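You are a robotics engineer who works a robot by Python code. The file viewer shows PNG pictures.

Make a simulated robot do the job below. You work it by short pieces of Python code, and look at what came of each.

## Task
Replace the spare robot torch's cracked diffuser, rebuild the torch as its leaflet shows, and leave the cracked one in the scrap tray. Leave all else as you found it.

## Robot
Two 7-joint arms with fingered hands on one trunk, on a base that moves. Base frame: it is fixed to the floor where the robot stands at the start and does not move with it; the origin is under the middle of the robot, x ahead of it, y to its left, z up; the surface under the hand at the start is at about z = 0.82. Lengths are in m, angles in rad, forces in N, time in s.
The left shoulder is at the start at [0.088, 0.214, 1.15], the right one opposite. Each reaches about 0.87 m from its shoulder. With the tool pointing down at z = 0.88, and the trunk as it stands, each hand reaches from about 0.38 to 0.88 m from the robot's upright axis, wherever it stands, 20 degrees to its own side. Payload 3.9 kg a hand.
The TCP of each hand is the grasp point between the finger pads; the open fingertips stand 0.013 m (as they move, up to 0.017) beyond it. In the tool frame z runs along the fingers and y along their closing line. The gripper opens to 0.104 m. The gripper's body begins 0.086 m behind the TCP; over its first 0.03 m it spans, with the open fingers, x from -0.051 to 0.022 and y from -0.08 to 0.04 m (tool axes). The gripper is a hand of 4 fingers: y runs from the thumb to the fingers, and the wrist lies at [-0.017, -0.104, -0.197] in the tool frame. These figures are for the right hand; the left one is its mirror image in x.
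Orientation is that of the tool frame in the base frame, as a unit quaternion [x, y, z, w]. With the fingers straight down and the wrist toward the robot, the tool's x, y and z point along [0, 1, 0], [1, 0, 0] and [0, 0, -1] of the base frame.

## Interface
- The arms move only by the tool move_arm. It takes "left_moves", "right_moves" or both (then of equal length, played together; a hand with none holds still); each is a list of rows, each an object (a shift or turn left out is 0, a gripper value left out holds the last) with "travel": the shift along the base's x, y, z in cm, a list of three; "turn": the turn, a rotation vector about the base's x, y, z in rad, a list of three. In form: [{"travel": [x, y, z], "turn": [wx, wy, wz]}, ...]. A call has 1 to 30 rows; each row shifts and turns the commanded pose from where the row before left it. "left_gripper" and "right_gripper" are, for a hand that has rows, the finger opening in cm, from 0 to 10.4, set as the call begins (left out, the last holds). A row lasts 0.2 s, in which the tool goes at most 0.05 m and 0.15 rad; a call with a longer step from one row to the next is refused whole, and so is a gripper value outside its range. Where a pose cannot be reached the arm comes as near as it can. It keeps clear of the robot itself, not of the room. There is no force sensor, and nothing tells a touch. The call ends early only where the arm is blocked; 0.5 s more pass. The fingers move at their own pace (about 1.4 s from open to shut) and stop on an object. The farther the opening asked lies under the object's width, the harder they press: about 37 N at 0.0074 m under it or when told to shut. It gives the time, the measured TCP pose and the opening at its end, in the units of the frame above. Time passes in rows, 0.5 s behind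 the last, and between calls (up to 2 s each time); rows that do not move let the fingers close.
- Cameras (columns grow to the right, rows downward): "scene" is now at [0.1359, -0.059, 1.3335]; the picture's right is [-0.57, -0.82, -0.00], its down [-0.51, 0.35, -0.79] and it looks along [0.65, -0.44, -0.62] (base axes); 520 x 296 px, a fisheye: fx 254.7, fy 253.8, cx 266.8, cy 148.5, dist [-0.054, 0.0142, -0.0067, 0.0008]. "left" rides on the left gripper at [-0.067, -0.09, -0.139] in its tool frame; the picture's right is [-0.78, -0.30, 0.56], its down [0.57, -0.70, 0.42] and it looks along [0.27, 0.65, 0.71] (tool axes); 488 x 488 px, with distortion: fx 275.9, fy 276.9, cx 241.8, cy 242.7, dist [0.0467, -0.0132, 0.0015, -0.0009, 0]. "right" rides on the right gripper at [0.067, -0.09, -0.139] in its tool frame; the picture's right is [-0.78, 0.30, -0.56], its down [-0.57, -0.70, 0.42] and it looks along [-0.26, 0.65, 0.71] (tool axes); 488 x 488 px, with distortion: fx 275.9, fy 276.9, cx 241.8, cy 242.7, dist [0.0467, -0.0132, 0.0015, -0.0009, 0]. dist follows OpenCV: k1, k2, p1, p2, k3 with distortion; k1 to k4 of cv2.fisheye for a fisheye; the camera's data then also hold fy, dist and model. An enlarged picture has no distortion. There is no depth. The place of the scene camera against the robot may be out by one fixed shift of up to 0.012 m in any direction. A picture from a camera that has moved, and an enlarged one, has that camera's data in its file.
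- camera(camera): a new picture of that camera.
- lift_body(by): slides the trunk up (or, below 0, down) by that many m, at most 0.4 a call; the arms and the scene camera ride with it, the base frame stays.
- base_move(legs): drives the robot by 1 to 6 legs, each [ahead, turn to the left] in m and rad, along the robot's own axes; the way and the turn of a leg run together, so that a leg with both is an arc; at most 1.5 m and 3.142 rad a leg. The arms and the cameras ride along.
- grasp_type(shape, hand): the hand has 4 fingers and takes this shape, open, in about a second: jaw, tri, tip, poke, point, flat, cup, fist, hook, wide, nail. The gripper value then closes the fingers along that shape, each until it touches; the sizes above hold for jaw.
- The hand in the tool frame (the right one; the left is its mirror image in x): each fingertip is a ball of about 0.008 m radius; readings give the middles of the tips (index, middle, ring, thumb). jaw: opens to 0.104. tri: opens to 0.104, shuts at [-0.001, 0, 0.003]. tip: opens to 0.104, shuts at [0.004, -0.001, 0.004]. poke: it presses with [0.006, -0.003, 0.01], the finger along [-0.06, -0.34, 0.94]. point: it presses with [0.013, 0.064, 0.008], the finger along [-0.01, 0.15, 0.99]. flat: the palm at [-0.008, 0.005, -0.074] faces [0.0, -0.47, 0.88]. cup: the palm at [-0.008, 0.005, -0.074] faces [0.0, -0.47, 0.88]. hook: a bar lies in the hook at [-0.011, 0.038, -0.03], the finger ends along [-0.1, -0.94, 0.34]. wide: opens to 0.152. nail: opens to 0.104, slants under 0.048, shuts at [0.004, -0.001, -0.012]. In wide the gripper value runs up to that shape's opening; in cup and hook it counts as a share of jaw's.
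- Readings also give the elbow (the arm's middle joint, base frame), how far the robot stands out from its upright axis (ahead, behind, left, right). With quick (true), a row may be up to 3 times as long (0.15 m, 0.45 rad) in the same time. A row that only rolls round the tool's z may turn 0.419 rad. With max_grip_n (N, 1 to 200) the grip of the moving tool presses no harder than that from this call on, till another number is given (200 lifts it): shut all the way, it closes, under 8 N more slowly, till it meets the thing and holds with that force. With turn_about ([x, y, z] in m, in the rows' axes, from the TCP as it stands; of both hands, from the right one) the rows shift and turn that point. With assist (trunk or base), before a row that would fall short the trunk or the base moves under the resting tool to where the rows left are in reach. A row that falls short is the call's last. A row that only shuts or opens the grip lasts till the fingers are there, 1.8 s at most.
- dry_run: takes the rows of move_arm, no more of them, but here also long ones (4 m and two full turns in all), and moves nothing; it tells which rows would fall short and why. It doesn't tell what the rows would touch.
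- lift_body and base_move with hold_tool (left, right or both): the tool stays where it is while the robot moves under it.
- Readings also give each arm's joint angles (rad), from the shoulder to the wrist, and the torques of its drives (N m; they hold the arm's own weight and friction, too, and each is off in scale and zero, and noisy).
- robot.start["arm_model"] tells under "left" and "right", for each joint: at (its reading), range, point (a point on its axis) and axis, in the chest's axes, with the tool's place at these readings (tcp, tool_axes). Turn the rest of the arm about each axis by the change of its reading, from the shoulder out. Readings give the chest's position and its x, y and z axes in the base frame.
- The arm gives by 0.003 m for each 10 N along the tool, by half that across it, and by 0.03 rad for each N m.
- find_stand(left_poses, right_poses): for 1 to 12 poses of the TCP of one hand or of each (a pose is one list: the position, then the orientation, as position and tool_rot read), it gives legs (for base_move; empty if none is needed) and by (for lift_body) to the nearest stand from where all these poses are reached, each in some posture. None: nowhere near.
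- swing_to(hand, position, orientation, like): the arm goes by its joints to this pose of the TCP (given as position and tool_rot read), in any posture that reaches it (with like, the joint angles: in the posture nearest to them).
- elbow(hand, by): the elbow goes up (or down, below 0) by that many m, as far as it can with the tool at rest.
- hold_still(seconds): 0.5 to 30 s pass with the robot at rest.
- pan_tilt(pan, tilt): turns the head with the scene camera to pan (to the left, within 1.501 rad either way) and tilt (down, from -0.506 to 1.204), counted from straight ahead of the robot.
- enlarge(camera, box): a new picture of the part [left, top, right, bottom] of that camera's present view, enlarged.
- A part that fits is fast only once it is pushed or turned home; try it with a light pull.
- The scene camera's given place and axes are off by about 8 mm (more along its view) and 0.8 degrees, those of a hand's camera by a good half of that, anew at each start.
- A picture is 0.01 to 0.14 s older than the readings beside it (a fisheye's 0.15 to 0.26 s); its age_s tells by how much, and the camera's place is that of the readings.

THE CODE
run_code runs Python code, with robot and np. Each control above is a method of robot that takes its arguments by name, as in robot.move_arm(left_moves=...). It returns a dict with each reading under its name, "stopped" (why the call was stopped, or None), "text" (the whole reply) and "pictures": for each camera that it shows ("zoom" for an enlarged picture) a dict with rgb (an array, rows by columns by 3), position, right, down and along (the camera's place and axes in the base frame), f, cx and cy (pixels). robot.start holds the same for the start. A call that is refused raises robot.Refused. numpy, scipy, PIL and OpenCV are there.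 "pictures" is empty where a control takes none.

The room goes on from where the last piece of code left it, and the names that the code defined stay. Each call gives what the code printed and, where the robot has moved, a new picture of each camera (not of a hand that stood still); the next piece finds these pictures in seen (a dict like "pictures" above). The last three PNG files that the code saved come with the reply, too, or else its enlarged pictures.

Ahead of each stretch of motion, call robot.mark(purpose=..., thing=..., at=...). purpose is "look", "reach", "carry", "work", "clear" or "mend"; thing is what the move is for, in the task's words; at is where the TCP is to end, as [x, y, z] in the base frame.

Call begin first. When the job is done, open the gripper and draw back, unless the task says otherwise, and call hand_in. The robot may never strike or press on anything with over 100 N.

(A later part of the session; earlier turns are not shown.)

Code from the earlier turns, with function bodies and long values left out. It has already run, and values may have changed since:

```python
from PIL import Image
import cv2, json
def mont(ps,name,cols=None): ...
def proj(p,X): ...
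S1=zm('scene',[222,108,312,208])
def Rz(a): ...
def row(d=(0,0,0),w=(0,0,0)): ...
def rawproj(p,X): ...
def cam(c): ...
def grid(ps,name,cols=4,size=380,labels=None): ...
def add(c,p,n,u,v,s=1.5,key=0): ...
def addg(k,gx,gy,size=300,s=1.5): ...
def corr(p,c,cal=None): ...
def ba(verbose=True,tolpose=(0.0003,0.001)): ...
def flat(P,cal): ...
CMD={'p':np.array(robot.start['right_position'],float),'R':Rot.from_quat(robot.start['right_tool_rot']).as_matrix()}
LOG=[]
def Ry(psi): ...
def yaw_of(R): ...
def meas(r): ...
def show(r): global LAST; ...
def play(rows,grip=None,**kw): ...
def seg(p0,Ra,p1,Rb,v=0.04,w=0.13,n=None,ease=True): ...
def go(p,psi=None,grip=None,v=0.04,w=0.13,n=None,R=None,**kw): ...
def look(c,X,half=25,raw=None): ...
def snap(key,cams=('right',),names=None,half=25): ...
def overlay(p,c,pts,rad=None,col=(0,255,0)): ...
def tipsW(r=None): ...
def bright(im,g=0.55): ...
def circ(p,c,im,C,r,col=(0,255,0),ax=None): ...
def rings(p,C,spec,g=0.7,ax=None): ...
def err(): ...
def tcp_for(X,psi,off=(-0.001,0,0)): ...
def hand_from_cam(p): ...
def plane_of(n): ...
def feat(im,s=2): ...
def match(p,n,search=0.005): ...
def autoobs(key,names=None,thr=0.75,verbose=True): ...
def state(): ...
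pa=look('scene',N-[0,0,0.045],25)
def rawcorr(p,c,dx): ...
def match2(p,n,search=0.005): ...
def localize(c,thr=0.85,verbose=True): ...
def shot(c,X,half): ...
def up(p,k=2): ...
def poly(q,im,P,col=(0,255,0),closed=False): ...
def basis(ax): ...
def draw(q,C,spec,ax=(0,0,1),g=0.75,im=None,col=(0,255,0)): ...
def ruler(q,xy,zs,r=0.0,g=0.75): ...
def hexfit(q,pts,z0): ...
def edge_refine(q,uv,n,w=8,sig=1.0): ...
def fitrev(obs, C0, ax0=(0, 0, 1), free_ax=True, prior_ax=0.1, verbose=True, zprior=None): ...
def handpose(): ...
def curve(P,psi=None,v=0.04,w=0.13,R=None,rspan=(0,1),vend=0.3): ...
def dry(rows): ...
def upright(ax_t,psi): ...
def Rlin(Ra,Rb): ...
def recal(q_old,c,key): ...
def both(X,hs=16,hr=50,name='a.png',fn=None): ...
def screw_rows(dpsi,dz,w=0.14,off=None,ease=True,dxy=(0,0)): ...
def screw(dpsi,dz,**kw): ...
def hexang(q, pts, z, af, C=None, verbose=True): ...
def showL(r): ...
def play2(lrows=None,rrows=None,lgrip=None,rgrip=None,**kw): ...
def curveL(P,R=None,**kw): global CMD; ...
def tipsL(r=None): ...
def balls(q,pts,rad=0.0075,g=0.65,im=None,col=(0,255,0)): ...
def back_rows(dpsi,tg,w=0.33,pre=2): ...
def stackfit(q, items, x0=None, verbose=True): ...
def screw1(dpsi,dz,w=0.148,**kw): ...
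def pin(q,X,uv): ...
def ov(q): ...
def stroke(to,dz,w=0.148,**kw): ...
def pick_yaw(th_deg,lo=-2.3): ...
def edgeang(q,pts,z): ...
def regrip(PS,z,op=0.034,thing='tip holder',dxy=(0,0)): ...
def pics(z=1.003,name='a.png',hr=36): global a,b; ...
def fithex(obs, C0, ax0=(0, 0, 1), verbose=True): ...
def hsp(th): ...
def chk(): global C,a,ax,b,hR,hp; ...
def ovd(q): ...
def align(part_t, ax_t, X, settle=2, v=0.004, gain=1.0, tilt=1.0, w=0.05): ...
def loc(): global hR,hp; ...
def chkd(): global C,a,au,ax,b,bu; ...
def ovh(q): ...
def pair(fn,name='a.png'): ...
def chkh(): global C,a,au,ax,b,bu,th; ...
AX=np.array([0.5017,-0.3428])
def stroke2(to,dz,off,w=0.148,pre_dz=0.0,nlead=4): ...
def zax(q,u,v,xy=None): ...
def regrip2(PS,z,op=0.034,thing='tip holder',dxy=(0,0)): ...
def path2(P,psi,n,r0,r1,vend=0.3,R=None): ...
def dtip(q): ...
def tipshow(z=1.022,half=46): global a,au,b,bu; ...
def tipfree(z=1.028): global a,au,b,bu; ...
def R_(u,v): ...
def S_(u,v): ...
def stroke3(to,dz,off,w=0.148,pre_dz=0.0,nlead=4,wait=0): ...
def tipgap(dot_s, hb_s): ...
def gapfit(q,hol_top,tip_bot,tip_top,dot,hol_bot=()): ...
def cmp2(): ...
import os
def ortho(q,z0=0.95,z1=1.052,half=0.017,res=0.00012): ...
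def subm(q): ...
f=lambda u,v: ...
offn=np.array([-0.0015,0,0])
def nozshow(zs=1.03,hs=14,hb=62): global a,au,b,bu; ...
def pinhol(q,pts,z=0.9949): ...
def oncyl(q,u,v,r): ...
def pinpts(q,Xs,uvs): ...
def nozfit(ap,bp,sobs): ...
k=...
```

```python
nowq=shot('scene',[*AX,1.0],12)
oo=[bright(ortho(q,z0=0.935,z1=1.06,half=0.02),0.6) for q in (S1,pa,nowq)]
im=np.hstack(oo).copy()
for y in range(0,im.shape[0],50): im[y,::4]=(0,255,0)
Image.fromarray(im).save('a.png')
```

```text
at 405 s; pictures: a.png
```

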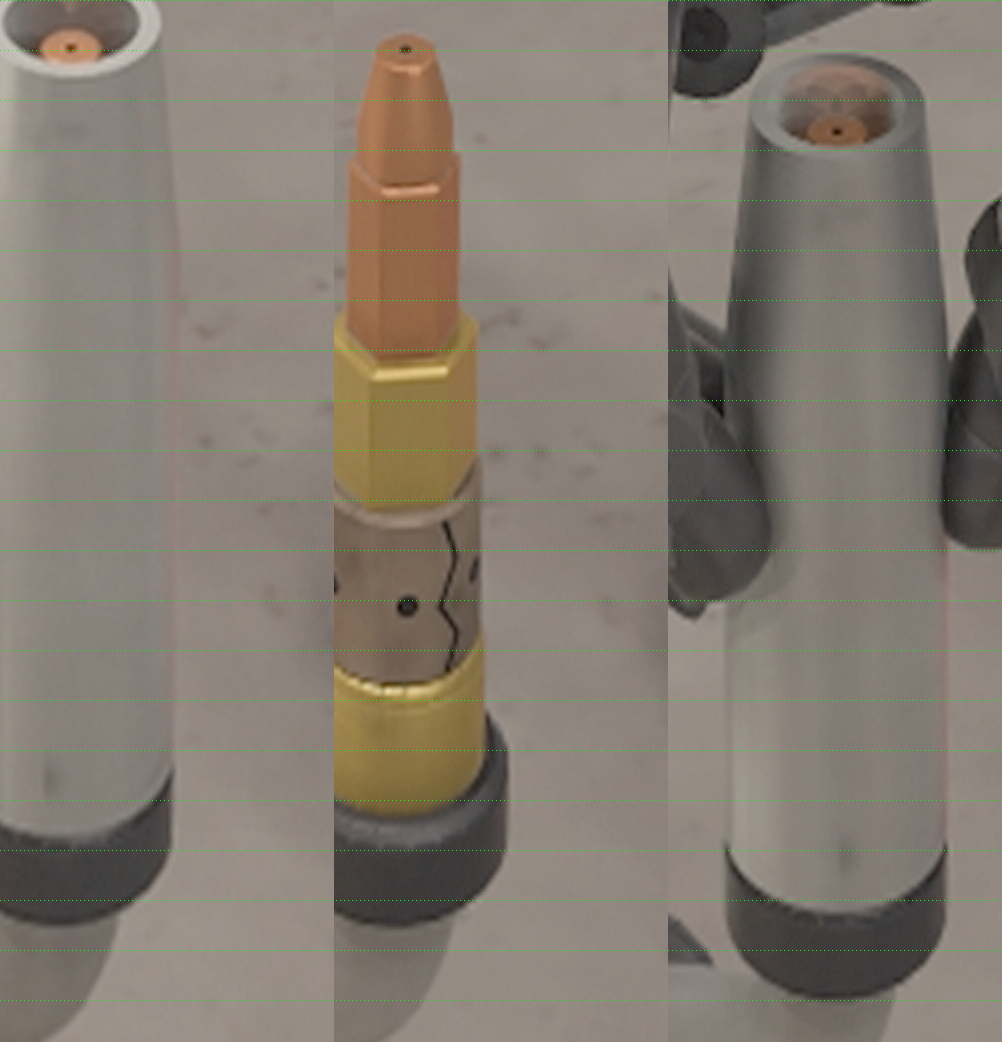

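```python
k=np.array([0.15,0.25,0.25,0.2,0.15])
play([row((0,0,0.0108*x)) for x in k]+[row()])
state(); loc()
nowq2=shot('scene',[*AX,1.0],12)
oo=[bright(ortho(q,z0=0.935,z1=1.06,half=0.02),0.6) for q in (nowq,nowq2)]
im=np.hstack(oo).copy()
for y in range(0,im.shape[0],50): im[y,::4]=(0,255,0)
Image.fromarray(im).save('a.png')
```

```text
t 406.4 stopped None | pos [ 0.5012 -0.3425  1.0058] err mm [ 0.2 -0.6  1.7] yaw 0.940 rot err [0.002 0.004 0.001] grip 0.0133
  tips [[0.0085, 0.0144, 0.0045], [-0.0114, 0.0138, 0.0038], [-0.0299, -0.0057, -0.0644], [-0.0005, -0.0176, 0.0018]] 
  q [1.868, 1.929, -1.799, 2.011, 2.281, -0.972, -0.689] tau [13.52, 0.64, 12.4, -4.43, -0.45, 1.42, 0.15] elbow [0.1063, -0.4964, 1.2331] chest z 1.123
  read [ 0.5012 -0.3425  1.0058] cam [ 0.5012 -0.3442  1.0062] mean-cmd mm [ 0.2 -1.5  1.9] tilt [0.0073 0.0328] yaw 0.9400
 loc right [] dx mm/mrad [0. 0. 0. 0. 0. 0.] rms 0.0
at 406 s; pictures: scene, a.png
```

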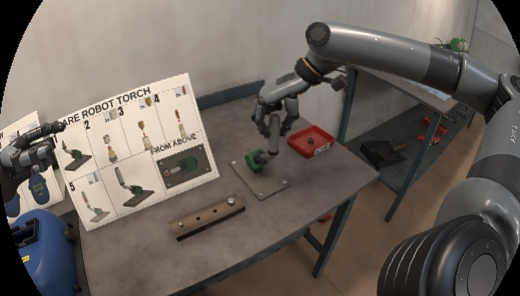

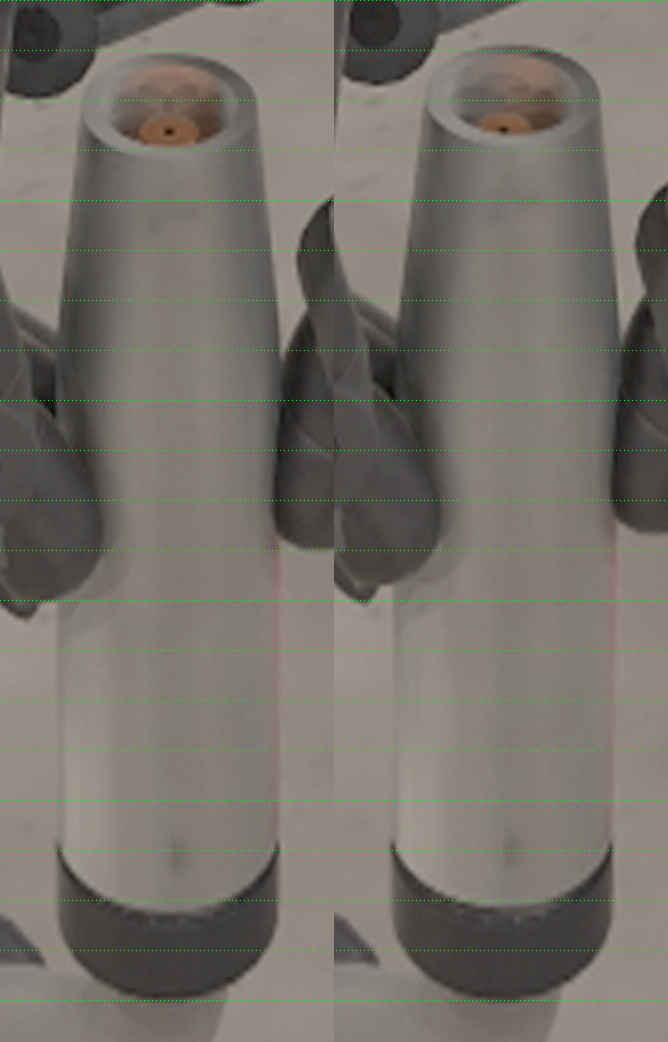

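```python
def band(q,xc=None):
    o=ortho(q,z0=0.925,z1=1.06,half=0.03).astype(float).mean(2)
    # ring centre column: darkest band
    sub=o[820:1010]; dark=(sub<np.percentile(sub,5)+8); ys,xs=np.nonzero(dark)
    yb=np.percentile(ys,97); xc=int(np.median(xs[ys>yb-15])) if xc is None else xc
    col=o[780:1060,xc-15:xc+15].mean(1); g=np.diff(cv2.GaussianBlur(col[:,None],(0,0),1.0)[:,0])
    i=np.argmin(g); j=i+40+np.argmax(g[i+40:i+120])
    c=lambda i,s:(np.clip(s*g[i-6:i+7],0,None)**2*np.arange(i-6,i+7)).sum()/(np.clip(s*g[i-6:i+7],0,None)**2).sum()
    return xc,780+c(i,-1),780+c(j,1),(c(j,1)-c(i,-1))*0.12
for q in (S1,nowq,nowq2): print(np.round(band(q),2))
st=robot.start['pictures']; print(st.keys())
import json,glob
fs=sorted(glob.glob('pics/*_zoom.json'),key=lambda s:int(os.path.basename(s).split('_')[0]))[:140]
for f_ in fs:
    j=json.load(open(f_))
    if j['position'][0]<0.2 and j['f']>1500:
        q={k:np.array(j[k]) if isinstance(j[k],list) else j[k] for k in j}
        uv=proj(q,np.r_[AX,0.96])
        if 0<uv[0]<520 and 0<uv[1]<520:
            q['rgb']=np.array(Image.open(f_.replace('.json','.png')).convert('RGB'))
            try: print(f_,np.round(band(q),2))
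            except Exception as e: print(f_,e)
```

```text
[141.   834.77 925.65  10.91]
[245.   911.5  999.03  10.5 ]
[ 246.    905.4  1000.05   11.36]
dict_keys(['scene', 'right', 'left'])
pics/033_zoom.json [143.   836.96 927.09  10.82]
pics/039_zoom.json [142.   835.22 926.9   11.  ]
pics/095_zoom.json [145.   835.25 926.23  10.92]
pics/100_zoom.json [142.   834.65 925.67  10.92]
pics/126_zoom.json [146.   834.57 925.42  10.9 ]
pics/148_zoom.json [144.   830.95 925.76  11.38]
pics/155_zoom.json [140.   796.99 836.67   4.76]
pics/176_zoom.json [143.   843.58 924.25   9.68]
pics/187_zoom.json [143.   844.35 927.29   9.95]
at 406 s; pictures: none, as the robot has not moved
```

```python
play([row((0,0,-0.0015)),row((0,0,-0.0015)),row()])
state(); localize('scene',verbose=False)
for i in range(3):
    nowq3=shot('scene',[*AX,1.0],12); print(np.round(band(nowq3),2))
```

```text
t 407.1 stopped None | pos [ 0.5015 -0.3428  1.0059] err mm [ 0.5 -0.9  4.8] yaw 0.940 rot err [ 0.002 -0.003 -0.   ] grip 0.0132
  tips [[0.0085, 0.0144, 0.0045], [-0.0114, 0.0138, 0.0038], [-0.0299, -0.0057, -0.0644], [-0.0005, -0.0176, 0.0018]] 
  q [1.866, 1.93, -1.798, 2.012, 2.281, -0.967, -0.693] tau [10.97, 0.47, 9.62, -3.66, -0.42, 0.46, 0.05] elbow [0.1017, -0.494, 1.2298] chest z 1.1232
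  read [ 0.5015 -0.3428  1.0059] cam [ 0.5019 -0.3446  1.0074] mean-cmd mm [ 0.7 -1.8  5.5] tilt [0.015  0.0321] yaw 0.9393
[246.   902.93 999.9   11.64]
[246.   902.92 999.86  11.63]
[246.   902.95 999.91  11.63]
at 407 s; pictures: scene, 2433_zoom.png, 2435_zoom.png, 2437_zoom.png
```

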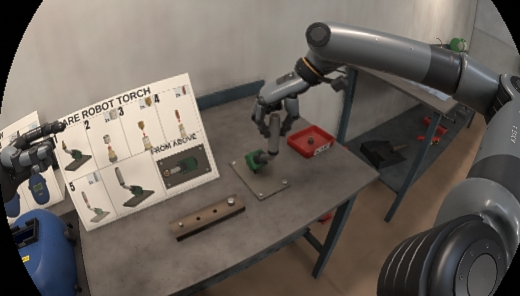

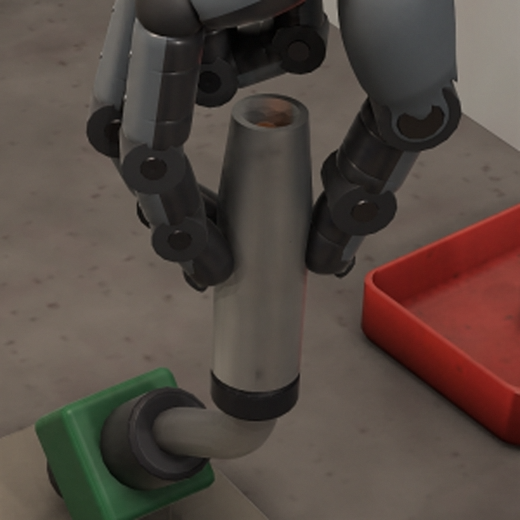

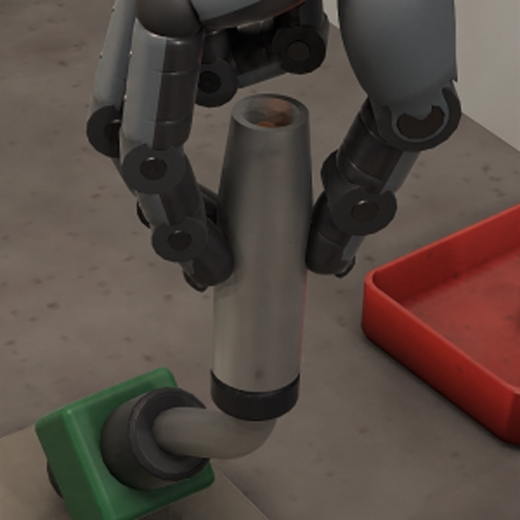

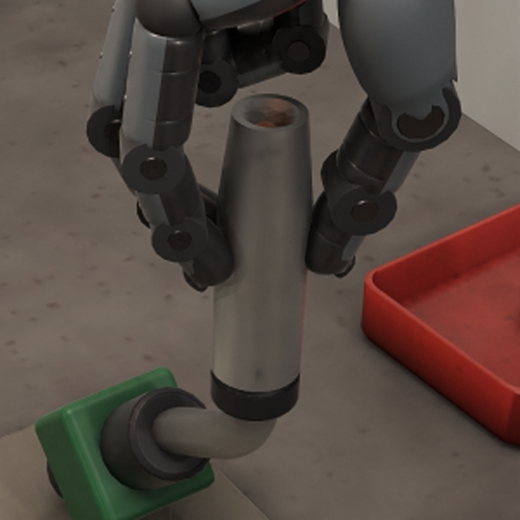

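```python
for i in list(range(3,9))+list(range(len(LOG)-7,len(LOG))):
    l=LOG[i]; print(i,l[0],'z',round(l[3][2],4),'err z',np.round((l[3]-l[1])[2]*1000,1),'grip',l[5],'tau',l[7],'q',l[8][:4])
```

```text
3 5.7 z 1.0092 err z -0.4 grip 0.0493 tau [ 9.49 11.93  9.11 -0.85 -0.42  0.71 -0.01] q [0.124 1.566 0.183 2.002]
4 7.8 z 1.009 err z -0.6 grip 0.0163 tau [ 9.16 11.98  9.48 -1.37 -0.8   0.49 -0.16] q [0.122 1.564 0.185 2.004]
5 8.9 z 1.0112 err z -6.4 grip 0.015 tau [13.71 14.3  13.2  -2.6  -0.95  0.75 -0.03] q [0.124 1.566 0.192 1.998]
6 10.1 z 1.0199 err z 0.3 grip 0.0153 tau [10.89 13.15  8.89 -1.34 -0.5  -0.02 -0.1 ] q [0.37  1.477 0.035 1.861]
7 11.1 z 1.0277 err z 0.6 grip 0.014 tau [11.46 13.2   8.75 -0.77 -0.14  0.48  0.05] q [0.396 1.477 0.026 1.855]
8 13.0 z 1.1153 err z 0.2 grip 0.014 tau [12.18 11.51  8.19 -1.12 -0.15  0.54  0.02] q [ 0.682  1.48  -0.037  1.747]
151 397.7 z 1.0592 err z 3.5 grip 0.013 tau [10.68 -1.2   9.74 -3.68 -0.04  0.52  0.  ] q [ 1.974  1.876 -1.778  1.89 ]
152 399.2 z 1.0462 err z 4.9 grip 0.013 tau [10.53 -1.07  9.03 -3.87 -0.13  0.41 -0.05] q [ 1.951  1.871 -1.789  1.888]
153 401.5 z 1.0249 err z 5.6 grip 0.013 tau [10.38 -0.81  8.63 -3.24 -0.18  0.42  0.08] q [ 1.909  1.871 -1.803  1.908]
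154 403.3 z 1.0101 err z 8.8 grip 0.0136 tau [ 7.48 -1.02  5.91 -2.14 -0.03 -0.1  -0.01] q [ 1.883  1.873 -1.812  1.922]
155 405.0 z 1.0061 err z 12.8 grip 0.0139 tau [ 4.58 -1.75  4.79 -2.2  -0.29  0.19  0.03] q [ 1.868  1.925 -1.808  2.011]
156 406.4 z 1.0058 err z 1.7 grip 0.0133 tau [13.52  0.64 12.4  -4.43 -0.45  1.42  0.15] q [ 1.868  1.929 -1.799  2.011]
157 407.1 z 1.0059 err z 4.8 grip 0.0132 tau [10.97  0.47  9.62 -3.66 -0.42  0.46  0.05] q [ 1.866  1.93  -1.798  2.012]
at 407 s; pictures: none, as the robot has not moved
```

```python
robot.mark(purpose='mend',thing='nozzle',at=[float(CMD['p'][0]),float(CMD['p'][1]),1.005])
k=np.array([0.2,0.3,0.25,0.15,0.1])
play([row((0,0.0006*x,-0.0095*x)) for x in k]+[row()])
localize('scene',verbose=False)
nowq3=shot('scene',[*AX,1.0],12); print(np.round(band(nowq3),2))
```

```text
t 408.4 stopped None | pos [ 0.5014 -0.3415  1.0049] err mm [ 0.4 -0.2 13.3] yaw 0.943 rot err [-0.001 -0.012  0.002] grip 0.0134
  tips [[0.0085, 0.0144, 0.0045], [-0.0104, 0.0139, 0.0037], [-0.0299, -0.0057, -0.0644], [-0.0005, -0.0176, 0.0018]] 
  q [1.855, 1.929, -1.798, 2.014, 2.278, -0.953, -0.696] tau [4.23, -1.2, 4.18, -1.44, -0.63, -0.36, -0.13] elbow [0.1032, -0.4923, 1.2308] chest z 1.1246
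[ 245.    906.3  1000.86   11.35]
at 408 s; pictures: scene, 2446_zoom.png, 2447_zoom.png, 2449_zoom.png
```

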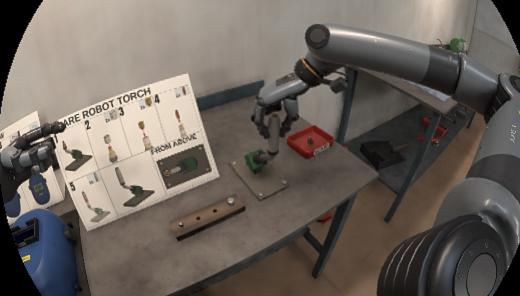

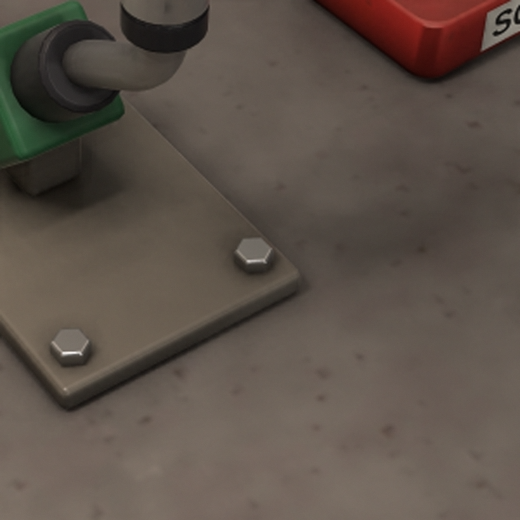

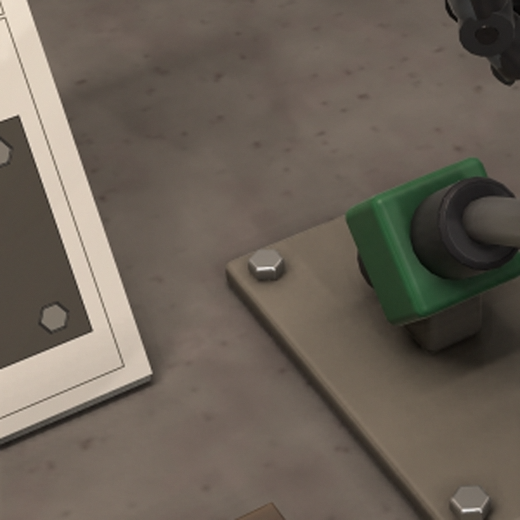

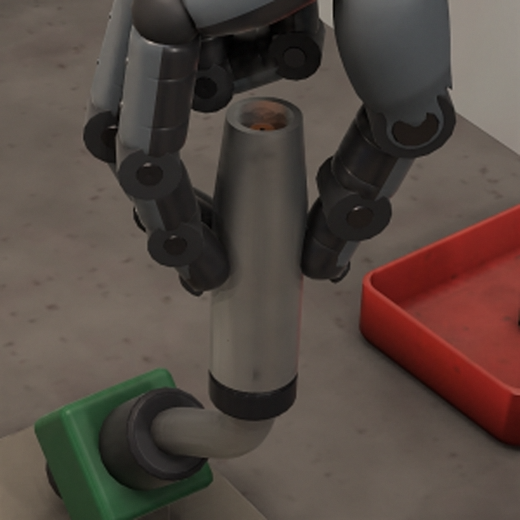

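```python
screw(-0.18,-0.0008,off=offn,w=0.035)
localize('scene',verbose=False)
nowq3=shot('scene',[*AX,1.0],12); print(np.round(band(nowq3),2))
oo=[bright(ortho(q,z0=0.935,z1=1.06,half=0.02),0.6) for q in (nowq,nowq3)]
im=np.hstack(oo).copy()
for y in range(0,im.shape[0],50): im[y,::4]=(0,255,0)
Image.fromarray(im).save('a.png')
```

```text
t 410.1 stopped None | pos [ 0.5007 -0.342   1.0046] err mm [-0.5 -0.9 13.8] yaw 0.767 rot err [-0.005 -0.014  0.007] grip 0.0137
  tips [[0.008, 0.0141, 0.0029], [-0.0104, 0.0139, 0.0037], [-0.0299, -0.0057, -0.0644], [-0.003, -0.0183, 0.0021]] 
  q [1.834, 1.983, -1.782, 2.117, 2.115, -0.864, -0.442] tau [2.23, -2.59, 3.6, -1.89, -0.37, -0.08, 0.0] elbow [0.085, -0.4935, 1.2303] chest z 1.123
[245.   910.09 998.74  10.64]
at 410 s; pictures: scene, right, a.png
```

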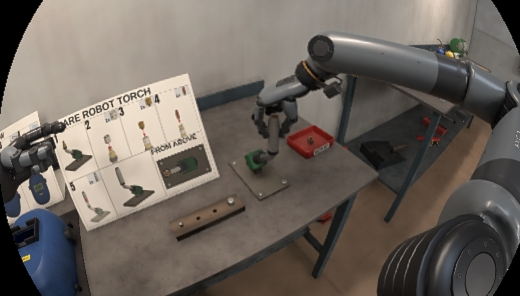

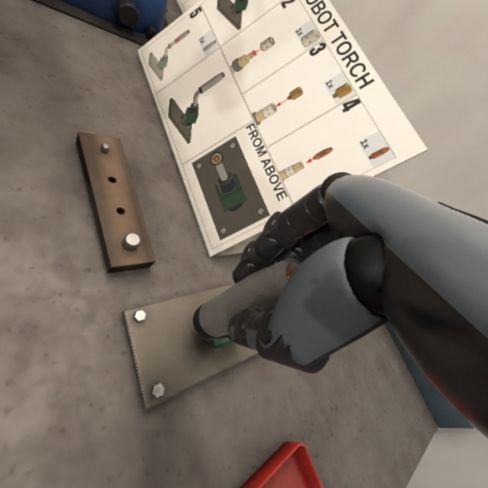

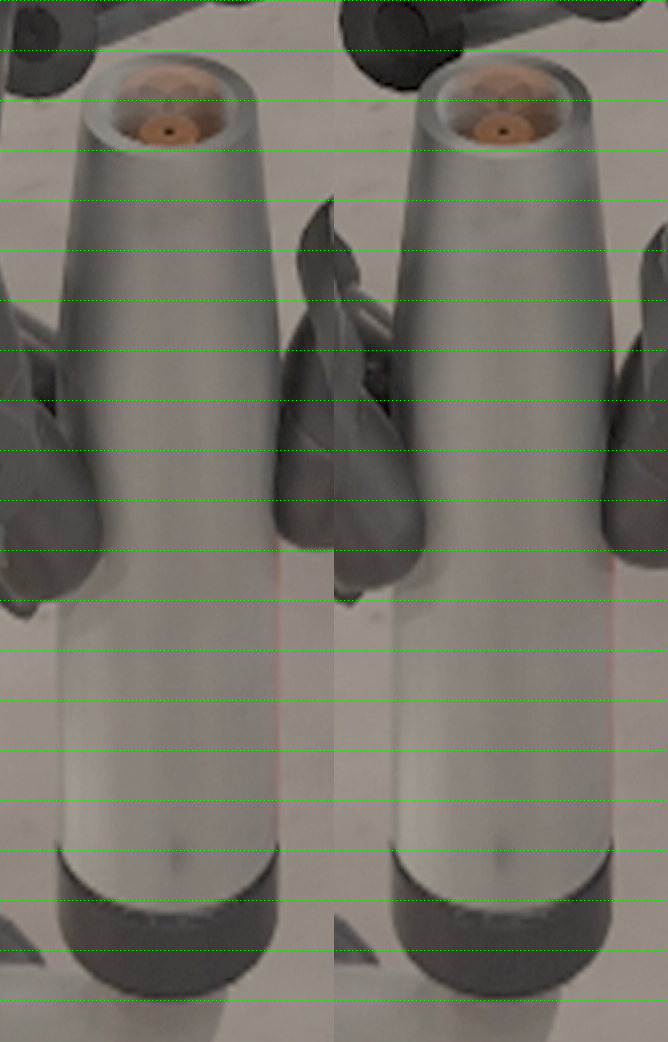

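```python
tg=np.array([0.41,-0.40,1.15])
robot.mark(purpose='clear',thing='nozzle',at=[float(x) for x in tg])
play([row((0,0,0.003)),row((0,0,0.003))])
p0=CMD['p'].copy()
pre=[row(),row(),row(),row((0,0,0.004))]
CMD['p']=p0+[0,0,0.004]
rows,X=path2([[p0[0],p0[1],1.05],[p0[0],p0[1],1.11],[0.47,-0.365,1.15],tg],0.767,12,1,11,vend=0.35,R=Ry(0.767))
CMD['p']=p0
print(np.round(X,3))
play(pre+rows,grip=0.065)
localize('scene',verbose=False)
fin=shot('scene',[*AX,1.0],12); print(np.round(band(fin),2))
oo=[bright(ortho(q,z0=0.925,z1=1.07,half=0.03),0.7) for q in (S1,fin)]
Image.fromarray(np.hstack(oo)).save('a.png')
```

```text
t 410.9 stopped None | pos [ 0.5006 -0.3404  1.0053] err mm [-0.6  0.7  8.5] yaw 0.759 rot err [-0.001 -0.005 -0.001] grip 0.0137
  tips [[0.008, 0.0152, 0.0029], [-0.0104, 0.0139, 0.0037], [-0.0299, -0.0057, -0.0644], [-0.0003, -0.0182, 0.0021]] 
  q [1.834, 1.986, -1.775, 2.117, 2.119, -0.873, -0.431] tau [6.6, 0.04, 7.23, -2.36, -0.38, 0.2, 0.1] elbow [0.0858, -0.4939, 1.2263] chest z 1.1242
[[ 0.501 -0.341  1.001]
 [ 0.501 -0.341  1.01 ]
 [ 0.501 -0.341  1.024]
 [ 0.501 -0.341  1.043]
 [ 0.5   -0.342  1.064]
 [ 0.498 -0.344  1.087]
 [ 0.492 -0.348  1.11 ]
 [ 0.48  -0.357  1.13 ]
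 [ 0.463 -0.368  1.141]
 [ 0.446 -0.379  1.147]
 [ 0.43  -0.388  1.149]
 [ 0.418 -0.395  1.15 ]
 [ 0.41  -0.4    1.15 ]]
t 415.8 stopped None | pos [ 0.4127 -0.4024  1.1571] err mm [ 2.7 -2.4  7.1] yaw 0.763 rot err [-0.     0.    -0.004] grip 0.0643
  tips [[0.0099, 0.0403, 0.0043], [-0.0109, 0.0406, 0.0047], [-0.0302, -0.0063, -0.0539], [0.0005, -0.0416, 0.0035]] 
  q [2.091, 2.21, -1.555, 2.026, 2.255, -1.447, -0.417] tau [5.11, -4.21, 7.49, -2.93, -0.34, 0.48, -0.04] elbow [0.0297, -0.4949, 1.2027] chest z 1.1241
[246.   911.62 999.18  10.51]
at 416 s; pictures: scene, right, a.png
```

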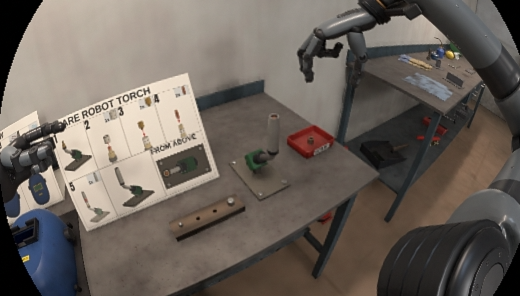

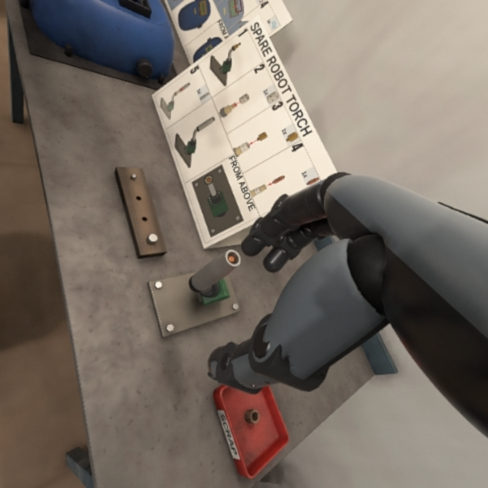

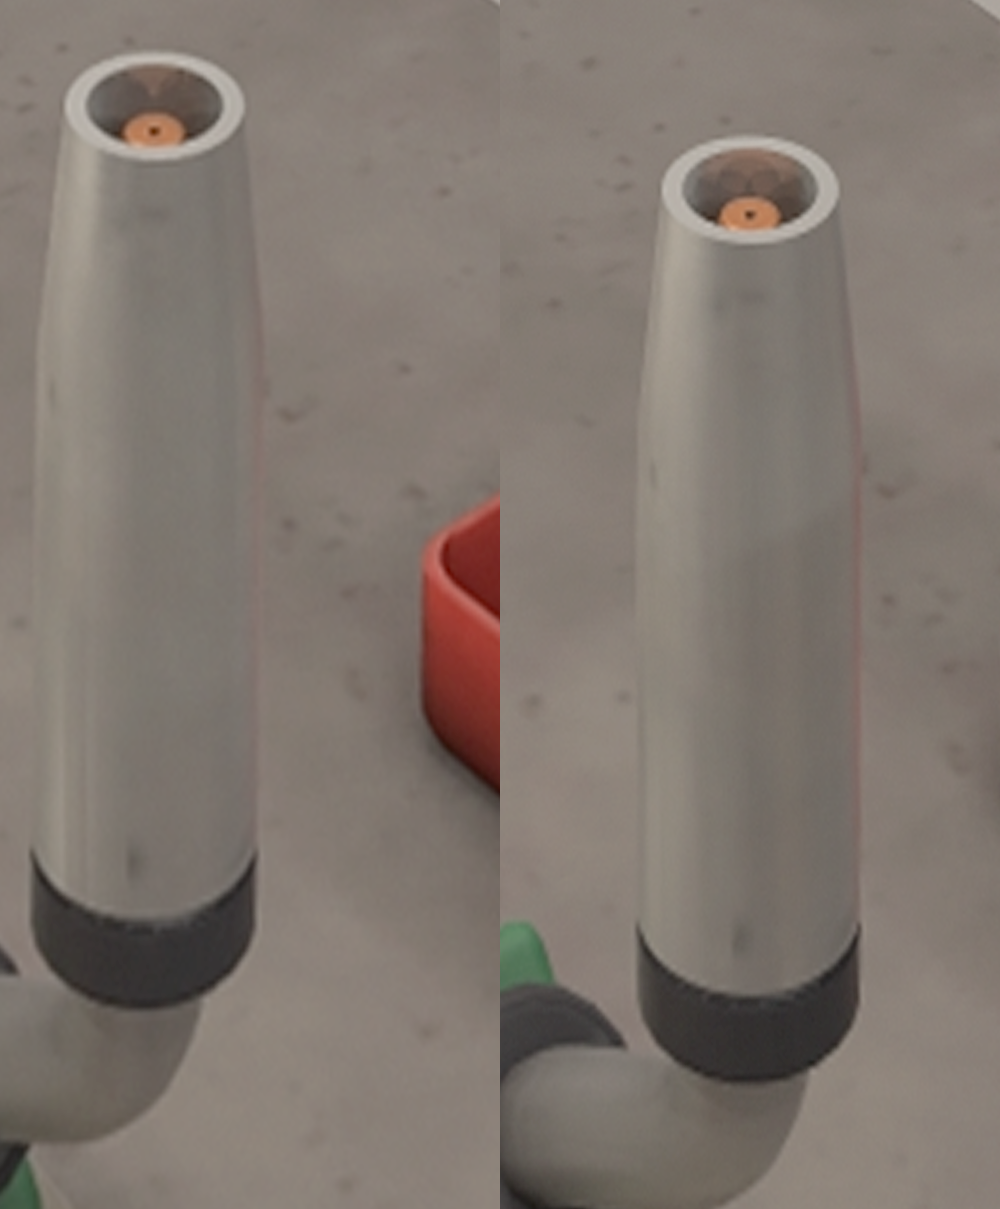

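```python
s0=np.asarray(robot.start['pictures']['scene']['rgb']).astype(np.uint8); s1=np.asarray(robot.camera(camera='scene')['pictures']['scene']['rgb']).astype(np.uint8)
Image.fromarray(np.vstack([cv2.resize(s,None,fx=2,fy=2,interpolation=cv2.INTER_CUBIC) for s in (s0,s1)])).save('a.png')
t1=shot('right',[0.59,-0.563,0.835],45); t2=shot('scene',[0.59,-0.563,0.835],22); t3=shot('right',[*AX,1.0],50)
mont([bright(q['rgb'],0.75) for q in (t1,t2,t3)],'b.png')
lf=shot('scene',[0.66,-0.12,0.95],85); Image.fromarray(bright(up(lf,2)['rgb'],0.9)).save('c.png')
```

```text
at 416 s; pictures: a.png, b.png, c.png
```

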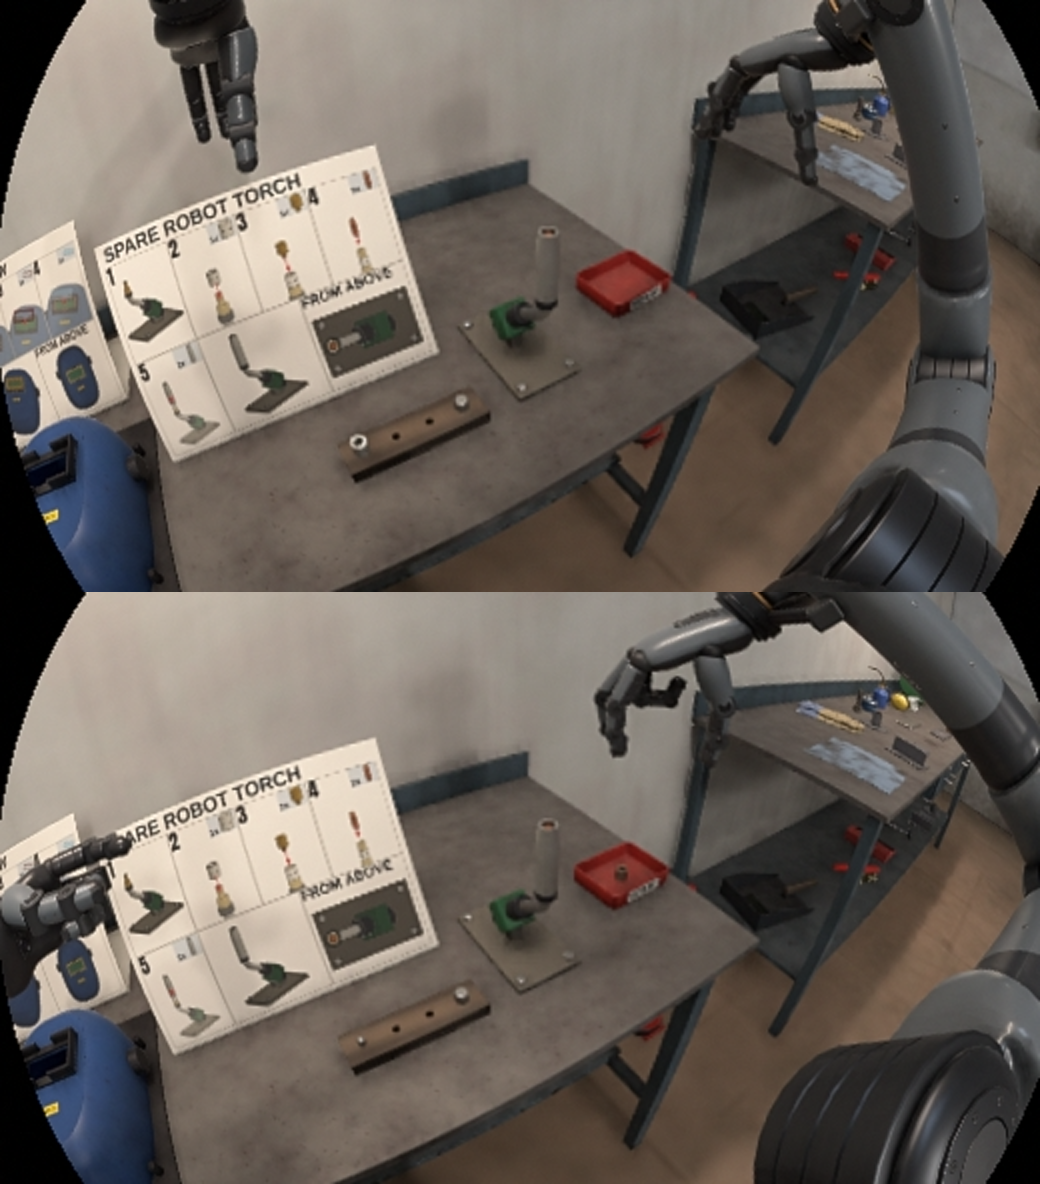

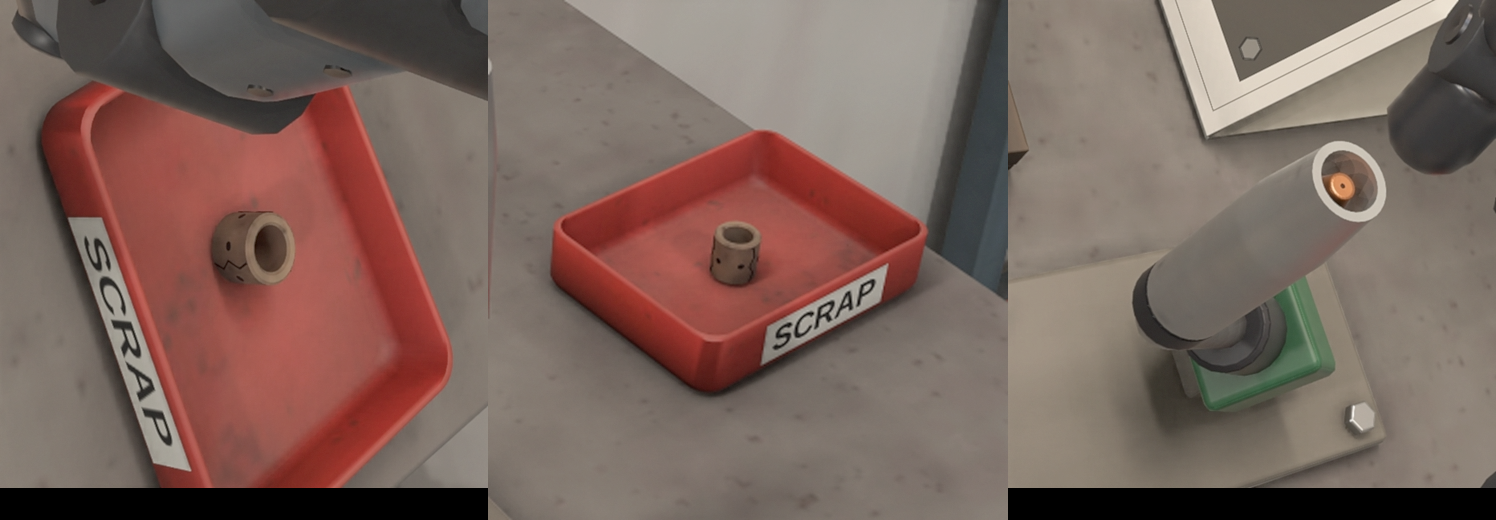

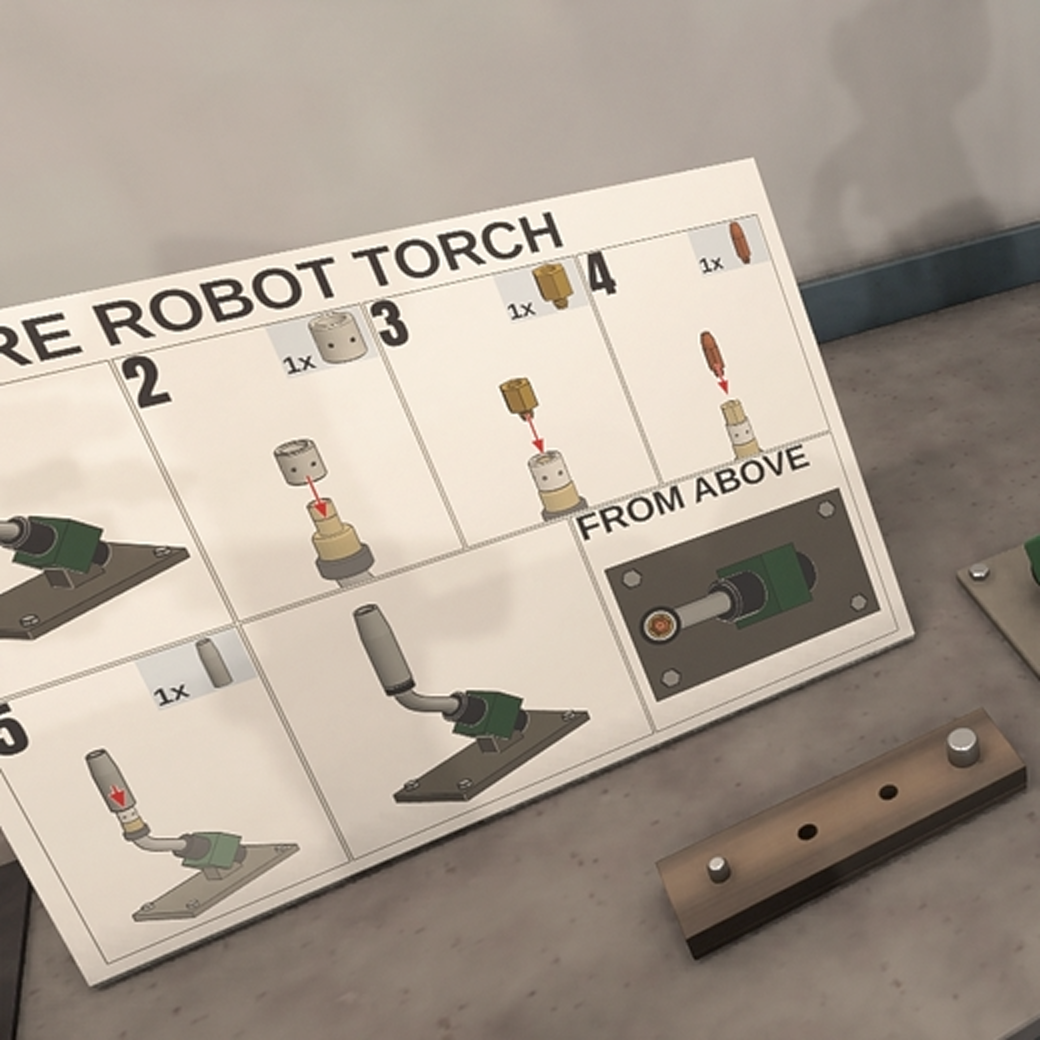

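Request:
hand_in()

```text
Handed in.
```

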